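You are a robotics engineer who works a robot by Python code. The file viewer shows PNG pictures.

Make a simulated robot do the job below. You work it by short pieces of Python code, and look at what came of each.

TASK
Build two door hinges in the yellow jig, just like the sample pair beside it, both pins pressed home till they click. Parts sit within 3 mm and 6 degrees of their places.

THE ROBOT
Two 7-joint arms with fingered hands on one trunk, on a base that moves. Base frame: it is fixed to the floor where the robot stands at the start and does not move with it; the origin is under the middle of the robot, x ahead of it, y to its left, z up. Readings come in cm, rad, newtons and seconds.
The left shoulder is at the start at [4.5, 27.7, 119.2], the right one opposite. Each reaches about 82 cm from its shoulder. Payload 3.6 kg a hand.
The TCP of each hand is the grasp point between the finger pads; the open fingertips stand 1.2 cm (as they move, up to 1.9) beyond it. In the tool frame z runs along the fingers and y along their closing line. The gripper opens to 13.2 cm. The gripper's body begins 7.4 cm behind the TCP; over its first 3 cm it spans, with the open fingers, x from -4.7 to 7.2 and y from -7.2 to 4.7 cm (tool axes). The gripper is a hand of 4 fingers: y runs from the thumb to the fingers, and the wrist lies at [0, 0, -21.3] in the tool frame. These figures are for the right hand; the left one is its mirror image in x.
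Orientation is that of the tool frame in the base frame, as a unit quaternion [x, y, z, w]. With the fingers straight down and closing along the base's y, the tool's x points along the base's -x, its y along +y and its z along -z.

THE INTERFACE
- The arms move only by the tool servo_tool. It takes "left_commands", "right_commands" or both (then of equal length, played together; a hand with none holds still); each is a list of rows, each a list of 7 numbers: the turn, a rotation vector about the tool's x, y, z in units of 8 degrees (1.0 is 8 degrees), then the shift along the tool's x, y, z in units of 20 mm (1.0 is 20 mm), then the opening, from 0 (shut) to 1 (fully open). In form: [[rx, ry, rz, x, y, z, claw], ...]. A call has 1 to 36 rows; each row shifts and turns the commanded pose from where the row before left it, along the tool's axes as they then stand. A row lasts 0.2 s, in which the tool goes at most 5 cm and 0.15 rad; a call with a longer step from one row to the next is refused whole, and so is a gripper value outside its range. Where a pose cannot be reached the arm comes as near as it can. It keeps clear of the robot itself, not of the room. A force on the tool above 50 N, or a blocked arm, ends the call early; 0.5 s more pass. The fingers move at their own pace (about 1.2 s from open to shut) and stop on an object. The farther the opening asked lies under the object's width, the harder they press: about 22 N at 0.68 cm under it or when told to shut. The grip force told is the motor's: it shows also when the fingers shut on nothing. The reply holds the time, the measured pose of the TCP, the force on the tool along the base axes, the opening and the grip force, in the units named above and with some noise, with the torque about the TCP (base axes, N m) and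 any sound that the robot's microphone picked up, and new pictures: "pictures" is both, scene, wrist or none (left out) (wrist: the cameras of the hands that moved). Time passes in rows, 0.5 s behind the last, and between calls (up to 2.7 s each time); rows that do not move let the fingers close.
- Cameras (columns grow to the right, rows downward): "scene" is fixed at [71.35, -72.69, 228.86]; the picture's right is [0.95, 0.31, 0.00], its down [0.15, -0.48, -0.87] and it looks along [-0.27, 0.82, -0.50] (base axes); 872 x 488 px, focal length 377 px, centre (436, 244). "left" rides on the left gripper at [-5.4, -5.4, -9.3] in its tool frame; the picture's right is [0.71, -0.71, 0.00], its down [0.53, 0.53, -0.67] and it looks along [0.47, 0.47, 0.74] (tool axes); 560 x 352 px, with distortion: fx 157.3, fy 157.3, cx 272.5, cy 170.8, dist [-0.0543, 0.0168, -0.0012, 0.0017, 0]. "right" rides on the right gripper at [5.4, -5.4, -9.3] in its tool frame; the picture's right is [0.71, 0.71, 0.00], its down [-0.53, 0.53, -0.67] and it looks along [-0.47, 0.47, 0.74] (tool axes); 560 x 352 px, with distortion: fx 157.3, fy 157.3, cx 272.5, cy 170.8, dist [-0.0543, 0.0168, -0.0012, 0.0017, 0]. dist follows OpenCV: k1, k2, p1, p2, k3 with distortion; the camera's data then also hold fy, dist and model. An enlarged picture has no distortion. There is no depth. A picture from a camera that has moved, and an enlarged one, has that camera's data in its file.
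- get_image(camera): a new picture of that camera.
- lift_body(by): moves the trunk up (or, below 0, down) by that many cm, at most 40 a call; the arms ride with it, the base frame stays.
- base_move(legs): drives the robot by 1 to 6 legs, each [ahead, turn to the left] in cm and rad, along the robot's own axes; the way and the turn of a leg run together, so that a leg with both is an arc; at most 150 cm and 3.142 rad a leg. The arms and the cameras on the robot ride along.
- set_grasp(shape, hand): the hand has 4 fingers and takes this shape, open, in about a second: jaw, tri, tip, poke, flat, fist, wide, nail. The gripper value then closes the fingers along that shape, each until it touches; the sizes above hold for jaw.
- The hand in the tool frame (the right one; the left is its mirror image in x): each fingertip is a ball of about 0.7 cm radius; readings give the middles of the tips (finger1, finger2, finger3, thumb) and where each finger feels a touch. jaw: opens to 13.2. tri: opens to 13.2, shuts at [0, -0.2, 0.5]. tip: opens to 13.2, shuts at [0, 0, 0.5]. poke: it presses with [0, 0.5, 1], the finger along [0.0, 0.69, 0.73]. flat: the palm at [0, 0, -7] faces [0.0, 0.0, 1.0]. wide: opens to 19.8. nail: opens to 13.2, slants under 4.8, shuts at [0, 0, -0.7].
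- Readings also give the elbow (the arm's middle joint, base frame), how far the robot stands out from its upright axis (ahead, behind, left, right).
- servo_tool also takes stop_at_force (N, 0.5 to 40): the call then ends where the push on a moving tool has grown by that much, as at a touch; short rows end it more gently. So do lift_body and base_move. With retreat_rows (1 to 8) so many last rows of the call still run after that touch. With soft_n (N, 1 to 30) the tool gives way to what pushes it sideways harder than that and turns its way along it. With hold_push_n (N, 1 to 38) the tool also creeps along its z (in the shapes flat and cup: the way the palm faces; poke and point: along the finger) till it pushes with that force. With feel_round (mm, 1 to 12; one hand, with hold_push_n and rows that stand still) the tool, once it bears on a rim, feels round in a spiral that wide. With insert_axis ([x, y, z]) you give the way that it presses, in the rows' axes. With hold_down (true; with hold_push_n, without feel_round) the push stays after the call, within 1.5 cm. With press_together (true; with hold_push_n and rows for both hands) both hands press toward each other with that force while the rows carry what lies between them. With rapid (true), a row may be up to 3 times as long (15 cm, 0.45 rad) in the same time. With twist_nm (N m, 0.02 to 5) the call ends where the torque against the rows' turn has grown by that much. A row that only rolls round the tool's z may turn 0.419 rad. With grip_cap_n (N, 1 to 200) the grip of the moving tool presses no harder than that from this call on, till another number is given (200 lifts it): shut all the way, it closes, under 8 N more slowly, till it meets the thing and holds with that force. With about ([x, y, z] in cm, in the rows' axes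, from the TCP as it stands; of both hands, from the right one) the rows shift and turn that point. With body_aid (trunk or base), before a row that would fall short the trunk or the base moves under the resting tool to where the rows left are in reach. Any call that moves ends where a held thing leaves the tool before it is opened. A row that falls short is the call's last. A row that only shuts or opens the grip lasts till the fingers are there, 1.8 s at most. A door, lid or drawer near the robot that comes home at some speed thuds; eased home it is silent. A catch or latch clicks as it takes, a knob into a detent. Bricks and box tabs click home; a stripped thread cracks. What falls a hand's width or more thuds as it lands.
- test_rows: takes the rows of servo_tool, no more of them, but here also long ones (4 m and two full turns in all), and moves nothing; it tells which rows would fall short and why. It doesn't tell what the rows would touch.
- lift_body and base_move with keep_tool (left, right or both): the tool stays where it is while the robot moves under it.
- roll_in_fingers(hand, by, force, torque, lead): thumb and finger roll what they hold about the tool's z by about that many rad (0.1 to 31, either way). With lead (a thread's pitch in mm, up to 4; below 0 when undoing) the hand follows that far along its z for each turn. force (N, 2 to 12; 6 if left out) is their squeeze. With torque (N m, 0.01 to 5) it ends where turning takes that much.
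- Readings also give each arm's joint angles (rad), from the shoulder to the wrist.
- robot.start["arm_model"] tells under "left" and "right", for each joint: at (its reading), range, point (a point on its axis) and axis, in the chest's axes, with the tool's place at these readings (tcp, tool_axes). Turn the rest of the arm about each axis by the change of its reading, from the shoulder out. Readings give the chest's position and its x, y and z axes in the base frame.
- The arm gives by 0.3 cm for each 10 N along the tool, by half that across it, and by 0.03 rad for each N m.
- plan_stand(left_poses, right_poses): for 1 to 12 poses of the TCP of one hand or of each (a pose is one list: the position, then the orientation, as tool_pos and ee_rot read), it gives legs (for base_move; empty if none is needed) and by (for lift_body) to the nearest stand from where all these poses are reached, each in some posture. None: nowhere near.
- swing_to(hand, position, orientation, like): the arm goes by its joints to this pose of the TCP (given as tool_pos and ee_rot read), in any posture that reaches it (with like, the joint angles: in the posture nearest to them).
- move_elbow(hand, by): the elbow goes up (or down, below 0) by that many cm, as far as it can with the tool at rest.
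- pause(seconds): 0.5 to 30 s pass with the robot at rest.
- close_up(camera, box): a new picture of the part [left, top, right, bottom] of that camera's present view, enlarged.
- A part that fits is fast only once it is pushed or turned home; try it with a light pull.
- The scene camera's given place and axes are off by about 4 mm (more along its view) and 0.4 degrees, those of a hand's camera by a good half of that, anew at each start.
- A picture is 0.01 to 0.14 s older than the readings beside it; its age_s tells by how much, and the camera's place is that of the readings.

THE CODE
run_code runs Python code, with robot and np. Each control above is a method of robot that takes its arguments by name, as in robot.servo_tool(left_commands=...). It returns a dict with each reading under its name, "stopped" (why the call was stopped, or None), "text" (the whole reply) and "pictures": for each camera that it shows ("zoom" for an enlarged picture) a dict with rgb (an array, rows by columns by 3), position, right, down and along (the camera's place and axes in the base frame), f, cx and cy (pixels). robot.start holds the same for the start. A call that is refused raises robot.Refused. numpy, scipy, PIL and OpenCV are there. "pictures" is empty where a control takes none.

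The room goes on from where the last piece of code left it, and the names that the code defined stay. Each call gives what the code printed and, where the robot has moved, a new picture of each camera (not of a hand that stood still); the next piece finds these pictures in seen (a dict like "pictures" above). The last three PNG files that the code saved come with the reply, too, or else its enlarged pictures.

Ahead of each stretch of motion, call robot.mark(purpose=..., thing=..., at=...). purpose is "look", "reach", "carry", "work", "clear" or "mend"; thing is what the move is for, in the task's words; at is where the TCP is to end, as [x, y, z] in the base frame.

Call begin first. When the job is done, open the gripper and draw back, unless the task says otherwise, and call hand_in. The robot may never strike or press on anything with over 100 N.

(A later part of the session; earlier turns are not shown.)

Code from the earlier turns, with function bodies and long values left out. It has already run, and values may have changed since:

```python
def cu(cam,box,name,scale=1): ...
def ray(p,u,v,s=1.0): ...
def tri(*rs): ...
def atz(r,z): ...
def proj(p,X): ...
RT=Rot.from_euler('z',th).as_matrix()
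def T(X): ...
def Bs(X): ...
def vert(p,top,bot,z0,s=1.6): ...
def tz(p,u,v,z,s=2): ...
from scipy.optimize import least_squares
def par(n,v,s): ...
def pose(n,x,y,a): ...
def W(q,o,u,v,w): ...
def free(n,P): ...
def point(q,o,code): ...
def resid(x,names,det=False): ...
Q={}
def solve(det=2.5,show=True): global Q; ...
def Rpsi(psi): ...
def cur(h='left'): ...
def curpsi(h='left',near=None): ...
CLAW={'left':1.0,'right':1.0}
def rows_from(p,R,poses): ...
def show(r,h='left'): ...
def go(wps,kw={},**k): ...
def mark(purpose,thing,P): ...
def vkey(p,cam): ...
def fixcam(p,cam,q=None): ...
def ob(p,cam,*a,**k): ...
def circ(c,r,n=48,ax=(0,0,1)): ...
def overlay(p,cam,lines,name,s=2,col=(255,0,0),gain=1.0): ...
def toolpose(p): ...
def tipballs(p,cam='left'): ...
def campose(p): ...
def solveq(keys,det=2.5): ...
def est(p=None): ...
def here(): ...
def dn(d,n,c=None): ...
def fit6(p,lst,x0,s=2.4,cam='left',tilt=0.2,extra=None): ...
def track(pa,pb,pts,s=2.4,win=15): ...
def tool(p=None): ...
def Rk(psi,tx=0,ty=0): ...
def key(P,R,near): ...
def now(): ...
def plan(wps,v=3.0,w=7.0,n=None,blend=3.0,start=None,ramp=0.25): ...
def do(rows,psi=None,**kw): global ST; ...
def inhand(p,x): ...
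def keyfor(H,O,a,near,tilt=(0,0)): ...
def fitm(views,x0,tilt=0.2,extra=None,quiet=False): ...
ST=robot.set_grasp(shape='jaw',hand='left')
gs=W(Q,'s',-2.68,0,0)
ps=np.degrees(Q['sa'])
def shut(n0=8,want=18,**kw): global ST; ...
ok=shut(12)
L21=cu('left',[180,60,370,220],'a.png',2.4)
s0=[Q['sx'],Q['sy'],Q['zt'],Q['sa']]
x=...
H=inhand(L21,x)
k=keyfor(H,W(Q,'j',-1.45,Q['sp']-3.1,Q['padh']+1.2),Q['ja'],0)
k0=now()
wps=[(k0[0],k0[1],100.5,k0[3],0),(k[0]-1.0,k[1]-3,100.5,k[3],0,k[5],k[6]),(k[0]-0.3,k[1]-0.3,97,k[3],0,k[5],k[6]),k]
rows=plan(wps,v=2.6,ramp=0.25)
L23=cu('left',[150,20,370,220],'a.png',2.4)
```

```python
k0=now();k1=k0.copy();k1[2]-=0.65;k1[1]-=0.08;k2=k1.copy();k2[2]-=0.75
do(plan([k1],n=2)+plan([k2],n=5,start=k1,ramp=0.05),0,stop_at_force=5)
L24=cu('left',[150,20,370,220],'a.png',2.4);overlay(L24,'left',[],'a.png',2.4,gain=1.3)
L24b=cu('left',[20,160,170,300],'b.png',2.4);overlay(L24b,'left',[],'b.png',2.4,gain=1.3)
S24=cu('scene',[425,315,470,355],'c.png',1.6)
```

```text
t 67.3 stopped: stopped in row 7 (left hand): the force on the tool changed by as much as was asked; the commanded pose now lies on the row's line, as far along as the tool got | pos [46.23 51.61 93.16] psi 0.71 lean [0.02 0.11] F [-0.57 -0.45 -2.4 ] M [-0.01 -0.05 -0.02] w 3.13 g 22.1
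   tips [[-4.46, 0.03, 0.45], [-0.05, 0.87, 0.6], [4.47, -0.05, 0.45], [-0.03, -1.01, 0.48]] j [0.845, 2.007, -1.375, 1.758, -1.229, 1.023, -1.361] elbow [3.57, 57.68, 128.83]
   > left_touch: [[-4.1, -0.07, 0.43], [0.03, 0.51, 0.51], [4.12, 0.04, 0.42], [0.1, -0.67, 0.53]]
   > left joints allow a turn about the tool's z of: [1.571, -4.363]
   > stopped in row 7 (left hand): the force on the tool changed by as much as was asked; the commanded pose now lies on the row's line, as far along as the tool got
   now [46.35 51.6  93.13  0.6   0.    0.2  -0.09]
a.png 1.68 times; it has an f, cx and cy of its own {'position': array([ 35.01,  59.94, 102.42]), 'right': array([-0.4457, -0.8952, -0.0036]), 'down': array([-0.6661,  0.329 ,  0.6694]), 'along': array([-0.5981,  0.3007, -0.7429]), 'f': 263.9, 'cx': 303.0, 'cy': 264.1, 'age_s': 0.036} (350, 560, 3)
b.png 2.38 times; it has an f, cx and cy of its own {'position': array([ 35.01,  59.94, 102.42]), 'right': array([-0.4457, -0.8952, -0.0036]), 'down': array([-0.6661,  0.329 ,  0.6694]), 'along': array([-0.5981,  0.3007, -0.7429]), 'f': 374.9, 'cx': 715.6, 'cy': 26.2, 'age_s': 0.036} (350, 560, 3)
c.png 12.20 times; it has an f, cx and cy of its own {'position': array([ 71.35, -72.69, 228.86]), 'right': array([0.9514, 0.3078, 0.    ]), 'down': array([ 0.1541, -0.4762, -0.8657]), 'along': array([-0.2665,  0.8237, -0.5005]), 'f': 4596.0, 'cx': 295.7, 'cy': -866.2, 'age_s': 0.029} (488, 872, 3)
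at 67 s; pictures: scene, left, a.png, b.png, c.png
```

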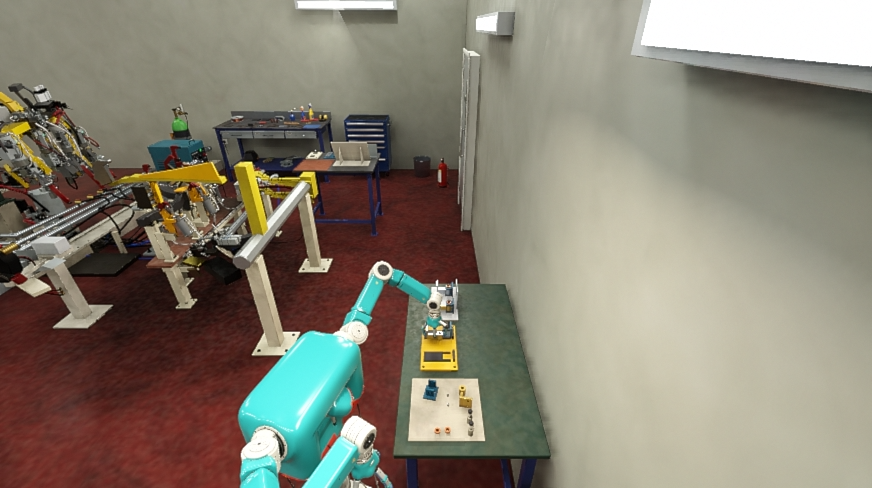

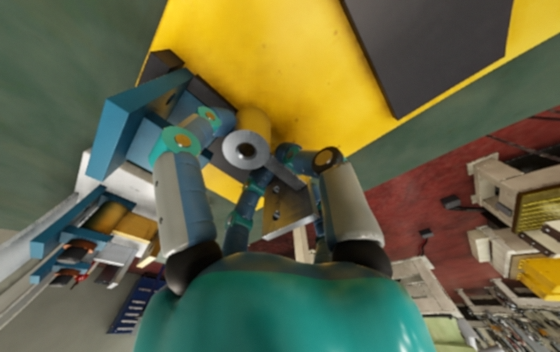

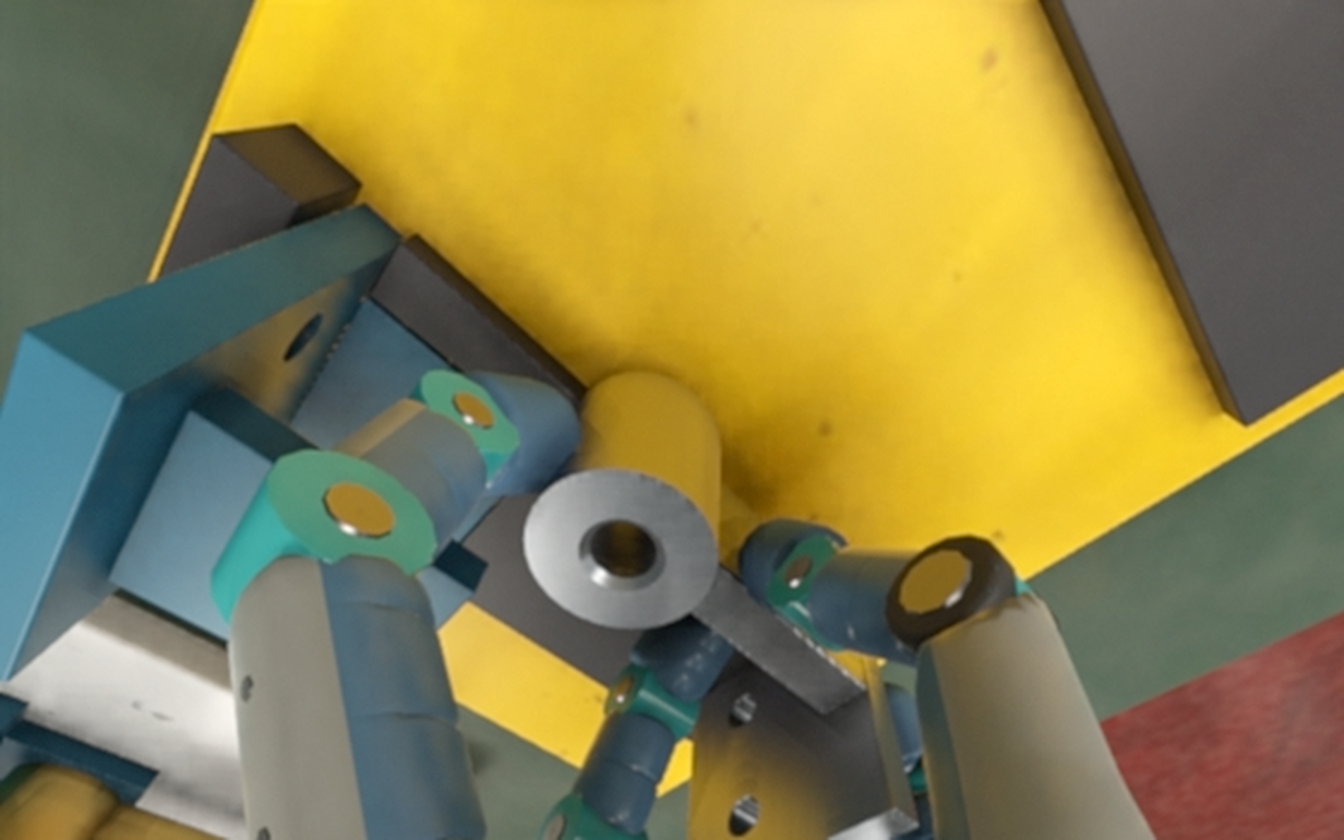

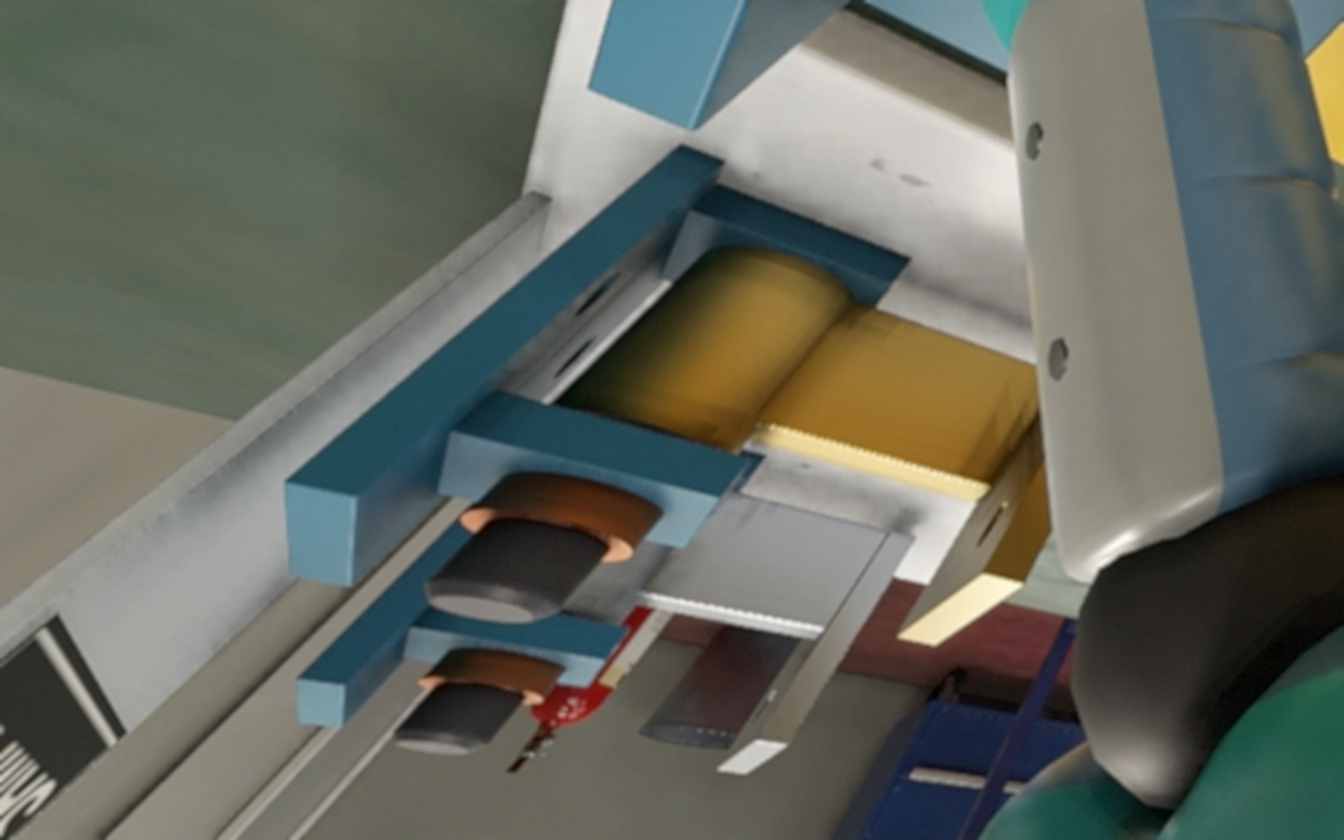

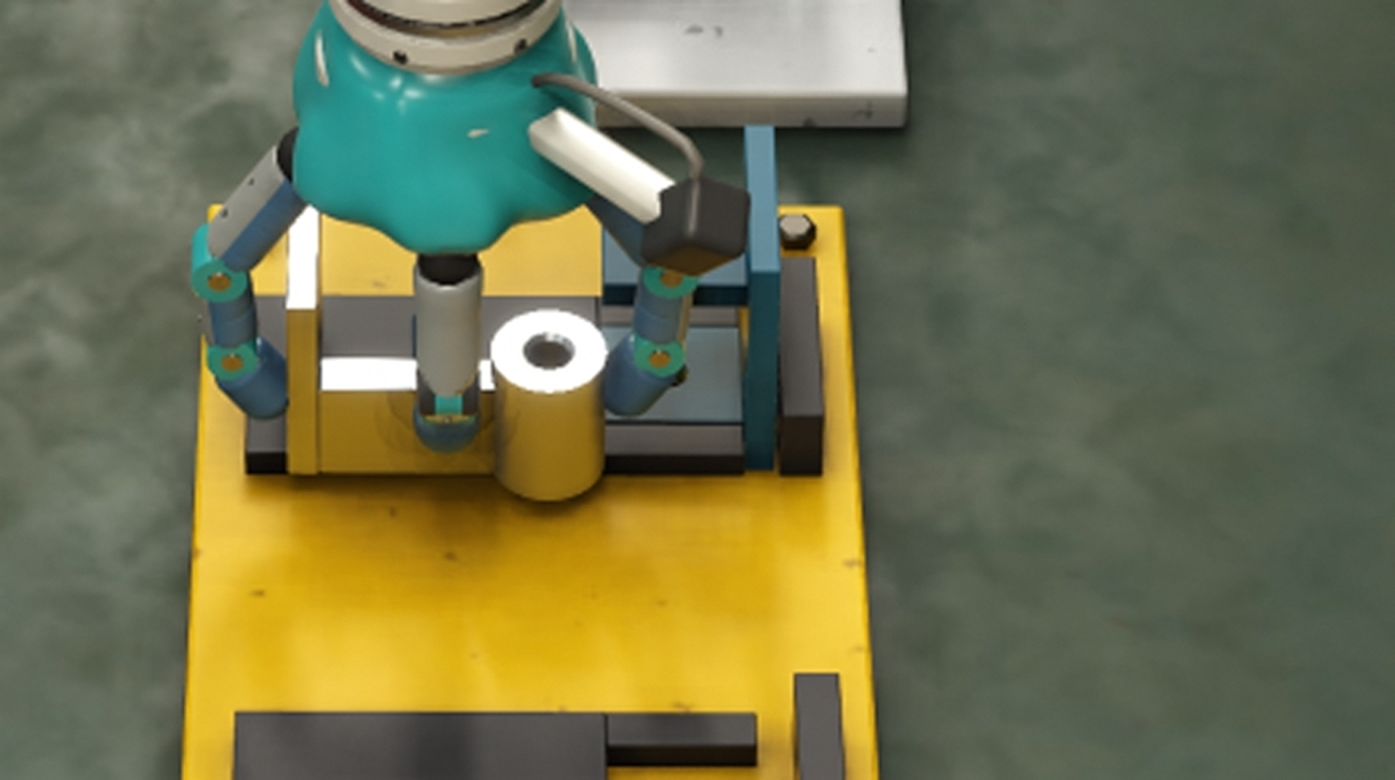

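```python
x=fitm([(L24,'left',2.4,2,[('0,0,lbh',621,554),('-lx,-lat,lah',868,690),('-lx,lat,lah',823,715),('-lx,-lat,lph',890,813),('-lx-lpt,-lat,lph',917,828)]),
        (S24,'scene',1.6,2,[('0,0,lbh',549,350),('-lx,-lat,lph',316,308),('-lx-lpt,-lat,lph',286,308),('-lx,-lat,0',318,474),('-lx-lpt,-lat,0',289,474),('-lx,-lat,lah',320,391)])],[49,51.6,90.2,0])
def lw(x,u,v,w): return np.array([x[0]+u*np.cos(x[5])-v*np.sin(x[5]),x[1]+u*np.sin(x[5])+v*np.cos(x[5]),Q['zj']+Q['padh']+w])
pu=-Q['lx']-Q['lpt']/2;pv=(Q['lpw']-Q['lat'])/2
gp=lw(x,pu,pv,5.4);pa=np.degrees(x[5]);print(gp,pa)
k0=now();mark('reach','silver leaf (its plate)',gp)
CLAW['left']=0.645;k0[4]=0.645
rows=[[0,0,0,0,0,0,0.645],[0,0,0,0,0,0,0.645]]+plan([(k0[0],k0[1],98.0,k0[3],0.645),(gp[0],gp[1],98.0,pa,0.5),(*gp,pa,0.48)],v=1.6,blend=1.0,start=k0)
do(rows,0,stop_at_force=6) if False else do(rows,0)
L25=cu('left',[100,0,370,220],'a.png',2.4);overlay(L25,'left',[],'a.png',2.4,gain=1.3)
S25=cu('scene',[425,315,470,355],'c.png',1.6)
```

```text
origin [49.082 51.403 90.323] rx,ry,yaw [-1.39 -0.36 -0.8 ] sd [0.03 0.06 0.05] [0.52 0.41 0.44] 
  res [ 0.1  0.   0.3 -0.5  1.9 -1.6  1.2 -1.6 -1.2 -1.2  0.3 -0.5 -0.6 -1.6  0.5 -1.6 -0.1 -0.9  0.8 -0.9 -1.9 -1.4 -0.1 -0. ]
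[42.70961356 53.61534926 95.5558114 ] -0.8049581115560874
t 71.9 stopped: None | pos [42.75 53.56 95.64] psi -1.02 lean [-0.15 -0.21] F [ 0.35 -0.53  0.2 ] M [-0.02  0.02  0.  ] w 6.31 g 0.0
   tips [[-3.82, 0.03, 0.51], [0.01, 3.73, 0.44], [3.81, 0.09, 0.48], [0.03, -3.92, 0.45]] j [0.829, 2.147, -1.403, 1.822, -1.147, 1.011, -1.494] elbow [0.18, 56.83, 131.33]
   > left joints allow a turn about the tool's z of: [1.396, -4.538]
   now [42.66 53.6  95.64 -0.9   0.48 -0.35  0.24]
a.png 1.52 times; it has an f, cx and cy of its own {'position': array([ 30.82,  60.63, 104.95]), 'right': array([-0.469 , -0.8832,  0.0072]), 'down': array([-0.6556,  0.3536,  0.6672]), 'along': array([-0.5919,  0.3082, -0.7448]), 'f': 239.7, 'cx': 341.3, 'cy': 270.8, 'age_s': 0.037} (350, 560, 3)
c.png 12.20 times; it has an f, cx and cy of its own {'position': array([ 71.35, -72.69, 228.86]), 'right': array([0.9514, 0.3078, 0.    ]), 'down': array([ 0.1541, -0.4762, -0.8657]), 'along': array([-0.2665,  0.8237, -0.5005]), 'f': 4596.0, 'cx': 295.7, 'cy': -866.2, 'age_s': 0.03} (488, 872, 3)
at 72 s; pictures: scene, left, a.png, c.png
```

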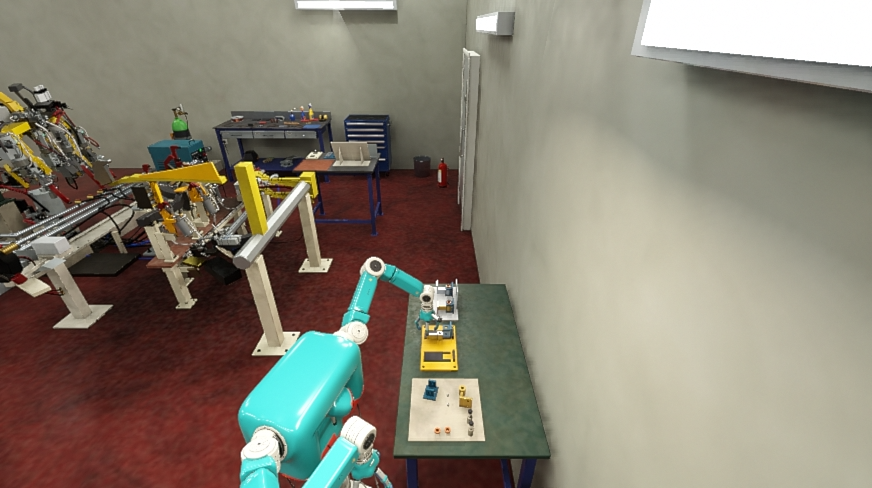

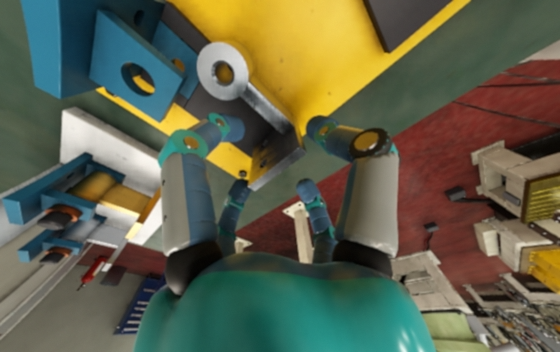

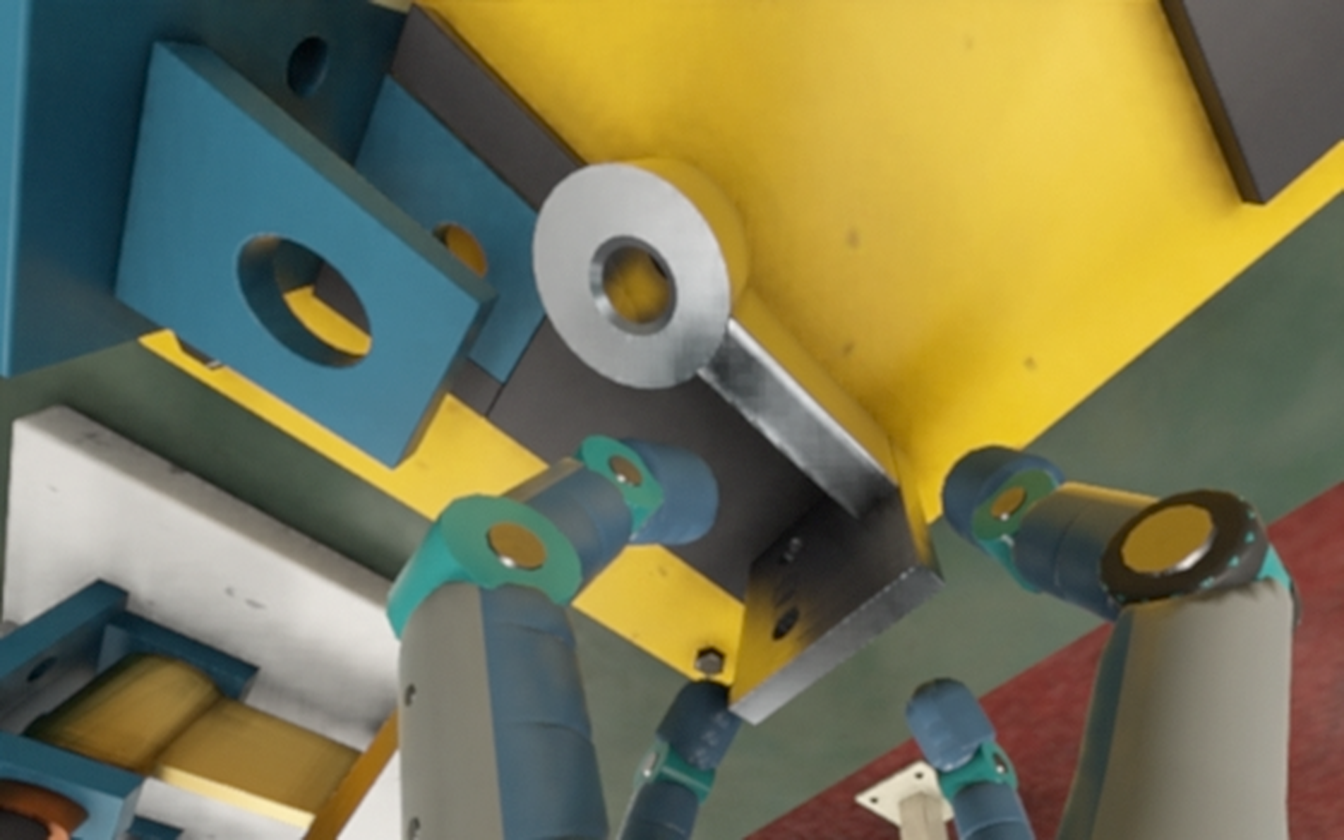

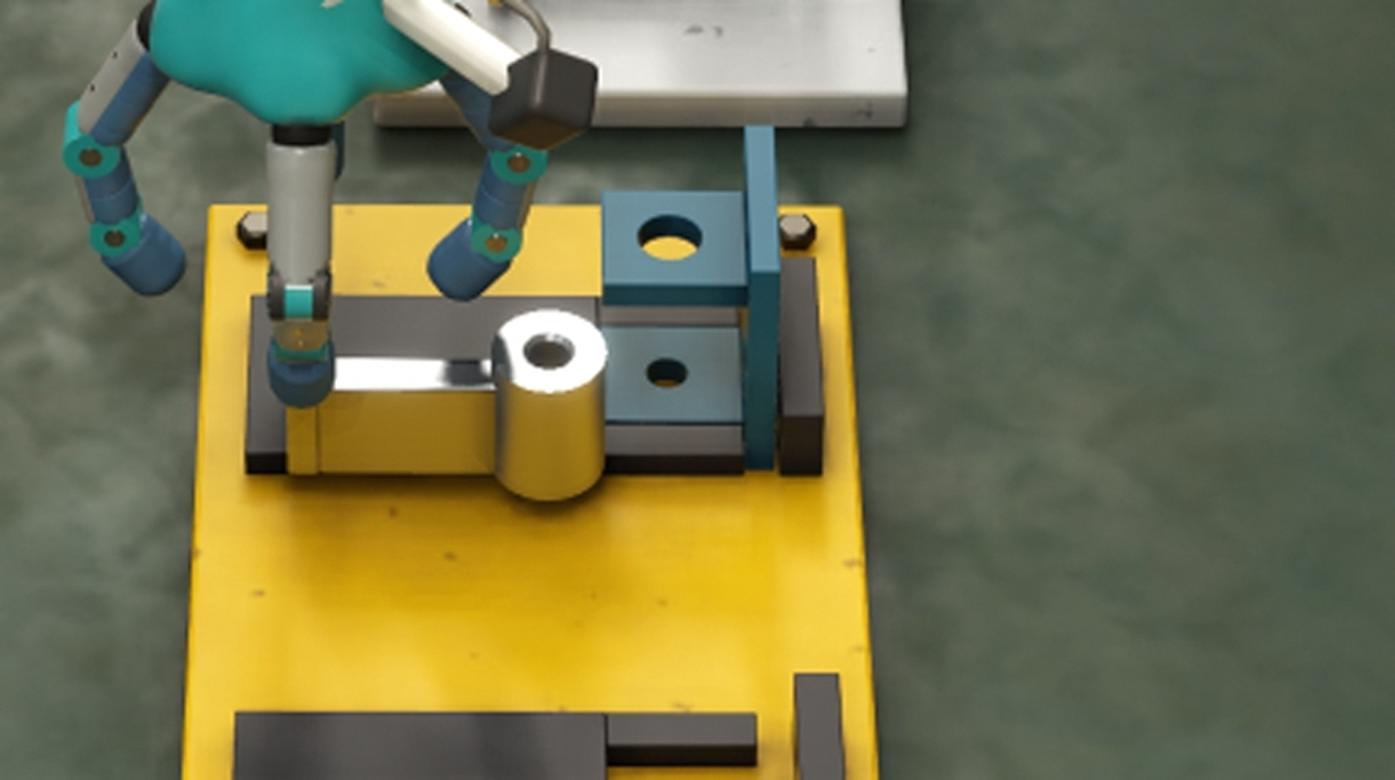

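```python
ob(L25,'left',2.4,'f',[('-ef,-ew,eh',481,302),('-ef,ew,eh',391,468),('eb,-ew,eh',154,42),('eb,ew,eh',114,297),('-ef,ew,et',502,381),('eb,-ew,et',388,76)],2.5)
ob(L25,'left',2.4,'j',[('0,sp+padw,padh',487,416),('-padl,padw,padh',1264,206),('raill,sp-padw,padh',412,8)],2.5)
solveq(['z','j','f'])
x=fitm([(L25,'left',2.4,2,[('0,0,lbh',634,283),('-lx,-lat,lah',897,484),('-lx,lat,lah',857,518),('-lx,-lat,lph',917,564),('-lx-lpt,-lat,lph',945,584),('-lx,lpw,lph',729,707),('-lx-lpt,lpw,lph',754,726)])],[49,51.6,90.2,0],tilt=0.003)
print(lw(x,pu,pv,5.4),now())
mark('work','silver leaf (slide into the bracket)',(45.9,56.8,95.6))
ok=shut(12)
L26=cu('left',[100,0,370,220],'a.png',2.4);overlay(L26,'left',[],'a.png',2.4,gain=1.3)
```

```text
left b2 eb,ew,eh [2.2 2.2]
   left b2 eb,pw,ph [-2.3 -1.3]
   left j 0,sp-railin,padh [-1.6  2.2]
zt=88.730 zj=89.480 jx=50.312 jy=39.682 ja=-0.008 fx=52.231 fy=54.705 fa=-0.009 fz=89.481
origin [49.088 51.453 90.337] rx,ry,yaw [ 0.06 -0.08 -0.71] sd [0.02 0.03 0.04] [0.16 0.17 0.27] 
  res [-1.3  0.2  1.4  1.9  2.6  1.2  0.5 -1.5 -1.3  0.  -0.5  0.2 -0.7 -1.8  0.3 -0.4]
[42.71196127 53.65443091 95.57017209] [42.66258736 53.59583649 95.63879262 -0.89635912  0.48       -0.34998191  0.23687012]
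t 74.9 stopped: None | pos [42.7  53.59 95.53] psi -1.02 lean [-0.15 -0.21] F [ 0.06 -0.13  0.5 ] M [ 0.03 -0.03  0.02] w 3.51 g 22.5
   tips [[-0.7, -0.01, 0.54], [0.02, 3.11, 0.35], [0.74, -0.02, 0.51], [-0.02, -3.01, 0.42]] j [0.829, 2.145, -1.403, 1.822, -1.148, 1.009, -1.494] elbow [0.18, 56.83, 131.33]
   > left_mean force: [0.08, 0.08, 0.0]
   > left_touch: [[-0.26, -0.03, 0.49], [0.01, 2.66, 0.39], [0.51, -0.08, 0.51], [-0.02, -2.72, 0.37]]
   > right_mean force: [0.11, 0.03, -0.02]
   > left joints allow a turn about the tool's z of: [1.396, -4.538]
a.png 1.52 times; it has an f, cx and cy of its own {'position': array([ 30.85,  60.62, 104.85]), 'right': array([-0.4698, -0.8828,  0.0082]), 'down': array([-0.6543,  0.3544,  0.6681]), 'along': array([-0.5926,  0.3085, -0.7441]), 'f': 239.7, 'cx': 341.3, 'cy': 270.8, 'age_s': 0.038} (350, 560, 3)
at 75 s; pictures: scene, left, a.png
```

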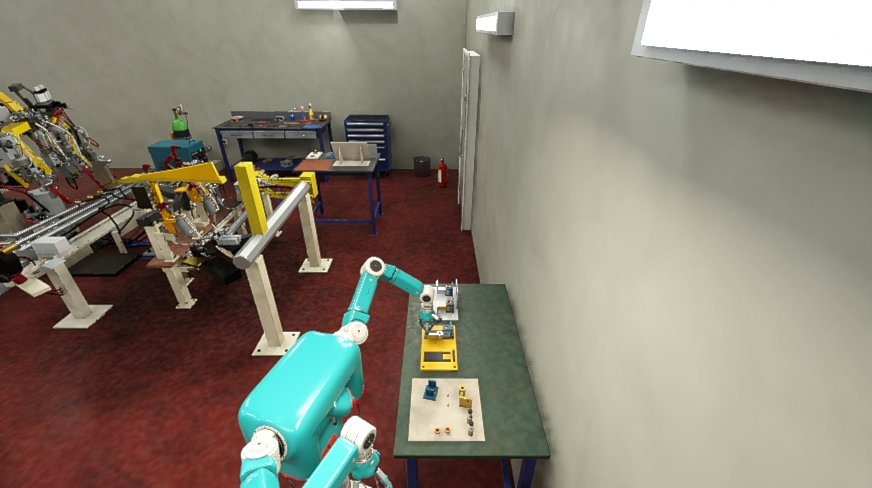

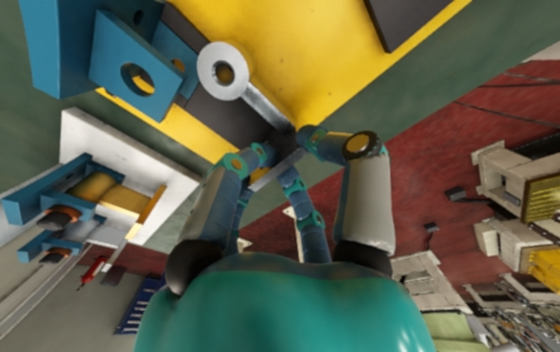

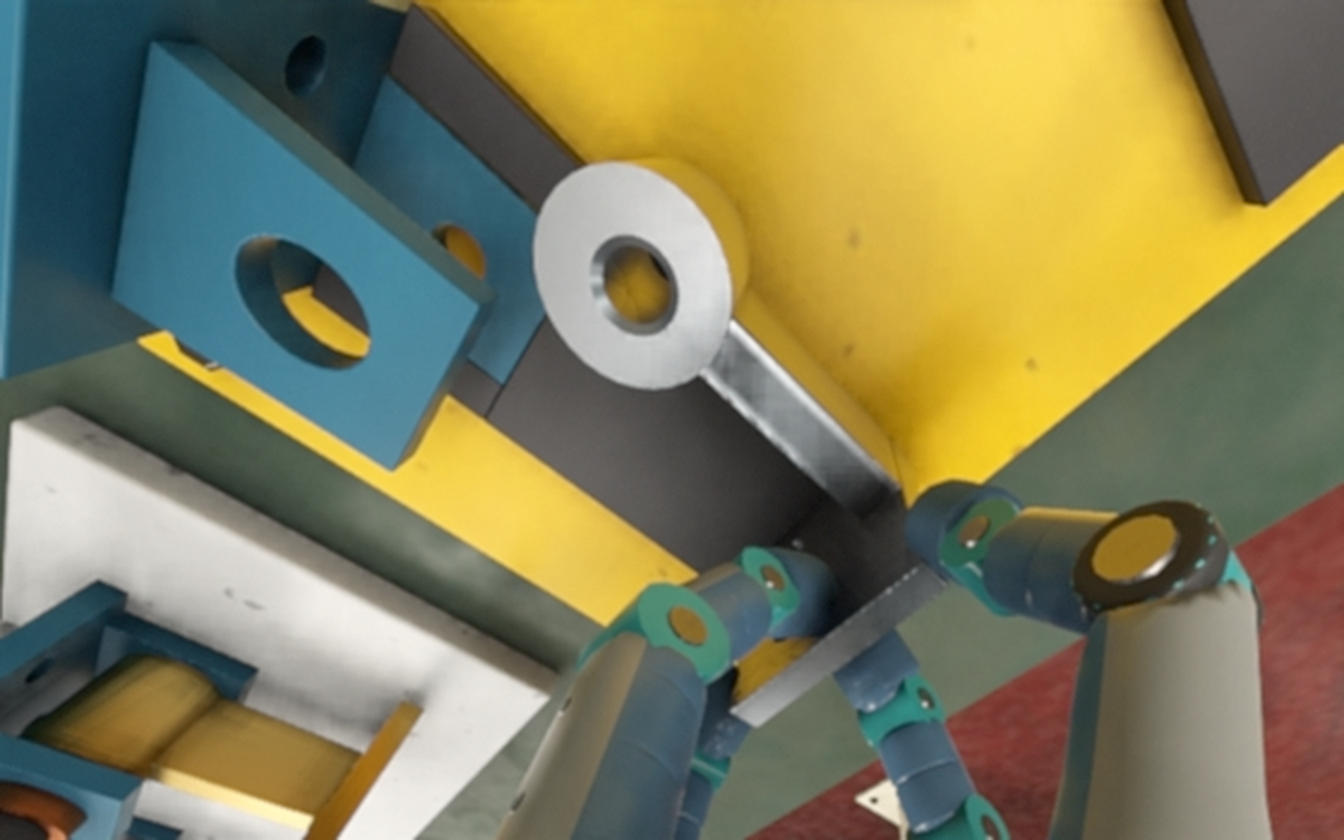

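```python
k0=now();d=np.array([Q['fx']-x[0],Q['fy']-x[1]]);print(d)
k1=k0.copy();k1[:2]+=[0.5,d[1]];k2=k0.copy();k2[:2]+=d-[0.1,0]
do(plan([k1,k2],v=0.5,blend=1.8),0,stop_at_force=9)
L27=cu('left',[170,20,290,130],'a.png',2.4);overlay(L27,'left',[],'a.png',2.4,gain=1.4)
S27=cu('scene',[432,315,470,345],'b.png',1.6)
```

```text
[3.14261522 3.25158127]
t 78.2 stopped: None | pos [45.76 56.74 95.56] psi -1.02 lean [-0.26 -0.19] F [-2.43 -0.37  1.3 ] M [-0.03  0.03 -0.01] w 3.51 g 22.2
   tips [[-0.59, 0.08, 0.52], [0.02, 3.11, 0.35], [0.74, -0.02, 0.51], [-0.02, -3.01, 0.42]] j [0.831, 2.051, -1.395, 1.604, -1.101, 1.077, -1.616] elbow [2.4, 57.1, 129.26]
   > left_touch: [[-0.31, -0.03, 0.52], [0.03, 2.71, 0.41], [0.51, 0.01, 0.51], [-0.08, -2.72, 0.39]]
   > left joints allow a turn about the tool's z of: [1.396, -4.538]
   now [45.68 56.8  95.46 -0.93  0.   -0.39  0.35]
a.png 3.00 times; it has an f, cx and cy of its own {'position': array([ 32.72,  64.62, 104.76]), 'right': array([-0.4695, -0.8829,  0.0092]), 'down': array([-0.6543,  0.3547,  0.668 ]), 'along': array([-0.5929,  0.3076, -0.7442]), 'f': 472.4, 'cx': 414.7, 'cy': 472.6, 'age_s': 0.039} (350, 560, 3)
b.png 16.00 times; it has an f, cx and cy of its own {'position': array([ 71.35, -72.69, 228.86]), 'right': array([0.9514, 0.3078, 0.    ]), 'down': array([ 0.1541, -0.4762, -0.8657]), 'along': array([-0.2665,  0.8237, -0.5005]), 'f': 6027.5, 'cx': 196.0, 'cy': -1132.0, 'age_s': 0.032} (488, 872, 3)
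at 78 s; pictures: scene, left, a.png, b.png
```

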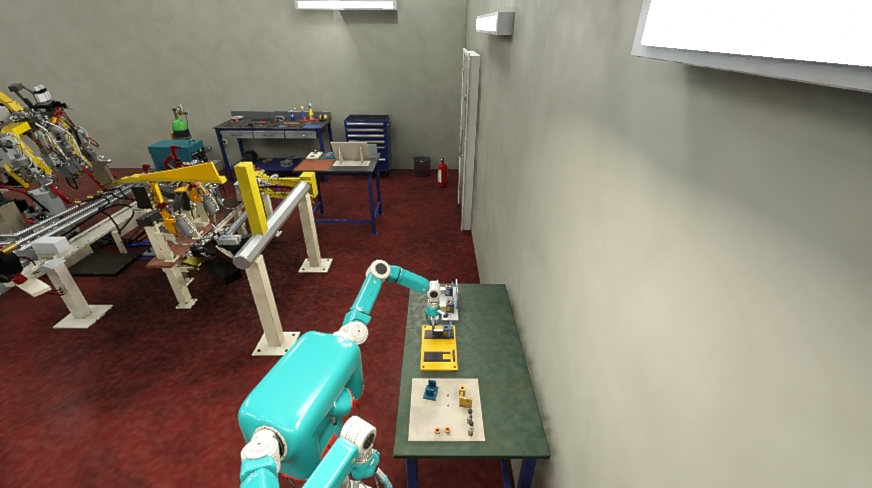

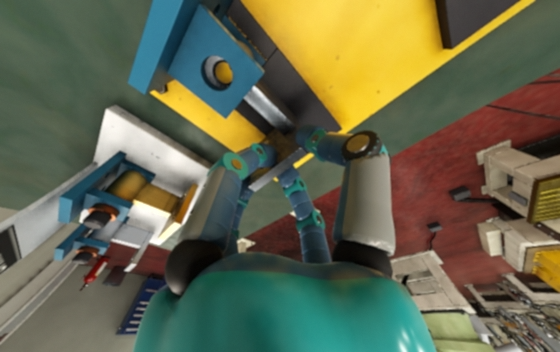

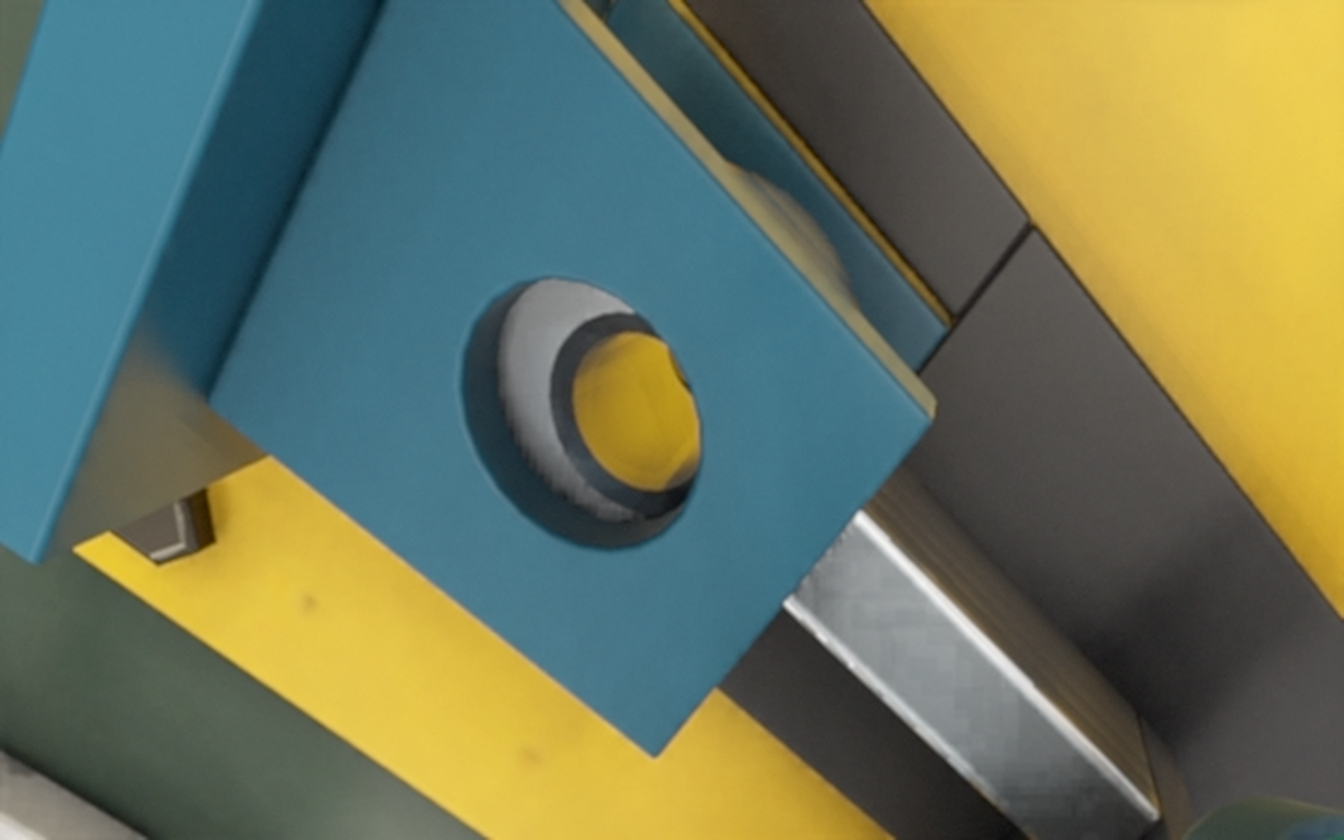

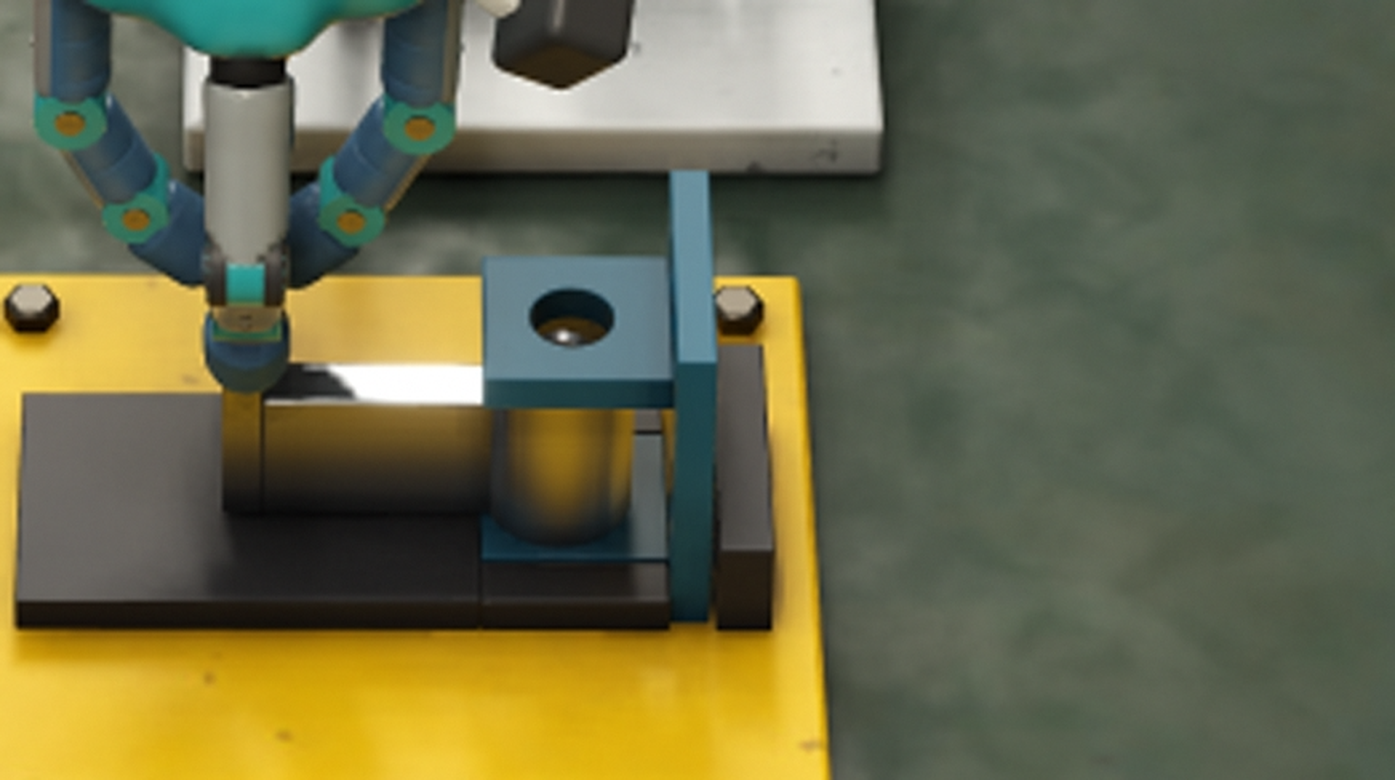

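```python
from scipy.ndimage import map_coordinates,gaussian_filter
def backz(p,cam,uvs,z,s):
    pp=fixcam(p,cam);return np.array([atz(ray(pp,u,v,s),z)@RT for u,v in uvs])
def cfit(P,r=None):
    c0=P[:,:2].mean(0)
    if r is None: o=least_squares(lambda x:np.linalg.norm(P[:,:2]-x[:2],axis=1)-x[2],[*c0,0.8],loss='soft_l1',f_scale=0.01);return o.x,np.abs(o.fun).mean()
    o=least_squares(lambda x:np.linalg.norm(P[:,:2]-x,axis=1)-r,c0,loss='soft_l1',f_scale=0.01);return np.r_[o.x,r],np.abs(o.fun).mean()
def edgecirc(p,cam,uvs,z,s=2.4,r=None,name='',span=0.06,arc=None):
    """circle on the level z from rough picks, refined on the picture's edges near the picks"""
    P=backz(p,cam,uvs,z,s);c,e=cfit(P,r);pp=fixcam(p,cam)
    img=gaussian_filter(p['rgb'].astype(float),(0.7,0.7,0))
    ang=np.arctan2(P[:,1]-c[1],P[:,0]-c[0]);A=np.concatenate([a+np.linspace(-0.2,0.2,5) for a in ang]);out=[]
    for a in A:
        rr=c[2]+np.linspace(-span,span,31);X=np.stack([c[0]+rr*np.cos(a),c[1]+rr*np.sin(a),np.full(31,z)],1);uv=proj(pp,Bs(X))-0.5
        v=np.stack([map_coordinates(img[...,k],[uv[:,1],uv[:,0]],order=3,mode='nearest',prefilter=False) for k in range(3)],1)
        gr=np.linalg.norm(np.gradient(v,axis=0),axis=1);i=gr.argmax()
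        if 0<i<30: out.append(X[i])
    c2,e2=cfit(np.array(out),r)
    print(name,'picks',np.round(c,3),round(e,3),'edges',np.round(c2,3),round(e2,3),len(out),'/',len(A));return c2
ze=Q['zj']+Q['eh']
h1=edgecirc(L27,'left',[(462,380),(553,277),(610,549),(702,430),(490,480),(660,335),(490,305),(690,490),(545,530)],ze,name='hole top')
for dz in (0.72,0.8): edgecirc(L27,'left',[(499,365),(520,295),(530,462),(580,508),(507,420)],ze-dz,r=h1[2],name='hole low')
for zb in (93.9,94.05):
    b1=edgecirc(L27,'left',[(551,385),(565,342),(615,313),(575,458),(620,503)],zb,name='chamfer')
    edgecirc(L27,'left',[(573,395),(590,350),(635,332),(600,462),(650,491)],zb-0.12,name='bore')
print(backz(S27,'scene',[(491,505),(630,505),(560,545),(568,495)],Q['zj']+0.78,1.6))
print(backz(L27,'left',[(1158,820),(865,511),(783,602)],90.25+2.88,2.4))
```

```text
hole top picks [52.149 54.649  0.839] 0.008 edges [52.147 54.66   0.838] 0.007 45 / 45
hole low picks [52.132 54.618  0.838] 0.005 edges [52.126 54.586  0.838] 0.011 13 / 25
hole low picks [52.144 54.649  0.838] 0.006 edges [52.14  54.616  0.838] 0.01 13 / 25
chamfer picks [51.95  54.653  0.68 ] 0.008 edges [51.95  54.667  0.688] 0.002 25 / 25
bore picks [51.939 54.653  0.551] 0.003 edges [51.946 54.661  0.543] 0.004 25 / 25
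chamfer picks [51.94  54.607  0.67 ] 0.008 edges [51.939 54.622  0.679] 0.002 25 / 25
bore picks [51.929 54.608  0.543] 0.003 edges [51.935 54.617  0.536] 0.004 25 / 25
[[50.67590486 54.37449119 90.26046332]
 [53.49004239 54.36056163 90.26046332]
 [52.03886356 53.23168219 90.26046332]
 [52.24352372 54.65254719 90.26046332]]
[[45.93446192 54.22965941 93.13      ]
 [50.14362879 54.10565979 93.13      ]
 [50.20582229 55.24348134 93.13      ]]
at 78 s; pictures: none, as the robot has not moved
```

```python
k0=now();k1=k0.copy();k1[0]+=0.19-0.03;k1[1]+=0.015-0.10;k1[3]+=0.9
do(plan([k1],n=2),0)
L28=cu('left',[170,20,290,130],'a.png',2.4);overlay(L28,'left',[],'a.png',2.4,gain=1.4)
S28=cu('scene',[432,315,470,345],'b.png',1.6)
```

```text
t 79.0 stopped: None | pos [45.88 56.76 95.41] psi -0.21 lean [-0.17 -0.32] F [-1.2  -0.14 -0.7 ] M [0.01 0.01 0.  ] w 3.51 g 22.6
   tips [[-0.59, 0.08, 0.52], [0.02, 3.11, 0.35], [0.74, -0.02, 0.51], [-0.02, -3.01, 0.42]] j [0.831, 2.046, -1.391, 1.599, -1.101, 1.082, -1.604] elbow [2.75, 57.44, 129.59]
   > left_touch: [[-0.32, 0.0, 0.58], [-0.07, 2.76, 0.41], [0.56, 0.01, 0.51], [0.02, -2.67, 0.43]]
   > left joints allow a turn about the tool's z of: [1.396, -4.538]
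   now [45.9  56.87 95.52 -0.19  0.   -0.36  0.38]
a.png 3.00 times; it has an f, cx and cy of its own {'position': array([ 32.96,  64.83, 104.82]), 'right': array([-0.4581, -0.8889,  0.0091]), 'down': array([-0.6583,  0.346 ,  0.6685]), 'along': array([-0.5974,  0.3002, -0.7436]), 'f': 472.4, 'cx': 414.7, 'cy': 472.6, 'age_s': 0.039} (350, 560, 3)
b.png 16.00 times; it has an f, cx and cy of its own {'position': array([ 71.35, -72.69, 228.86]), 'right': array([0.9514, 0.3078, 0.    ]), 'down': array([ 0.1541, -0.4762, -0.8657]), 'along': array([-0.2665,  0.8237, -0.5005]), 'f': 6027.5, 'cx': 196.0, 'cy': -1132.0, 'age_s': 0.032} (488, 872, 3)
at 79 s; pictures: scene, a.png, b.png
```

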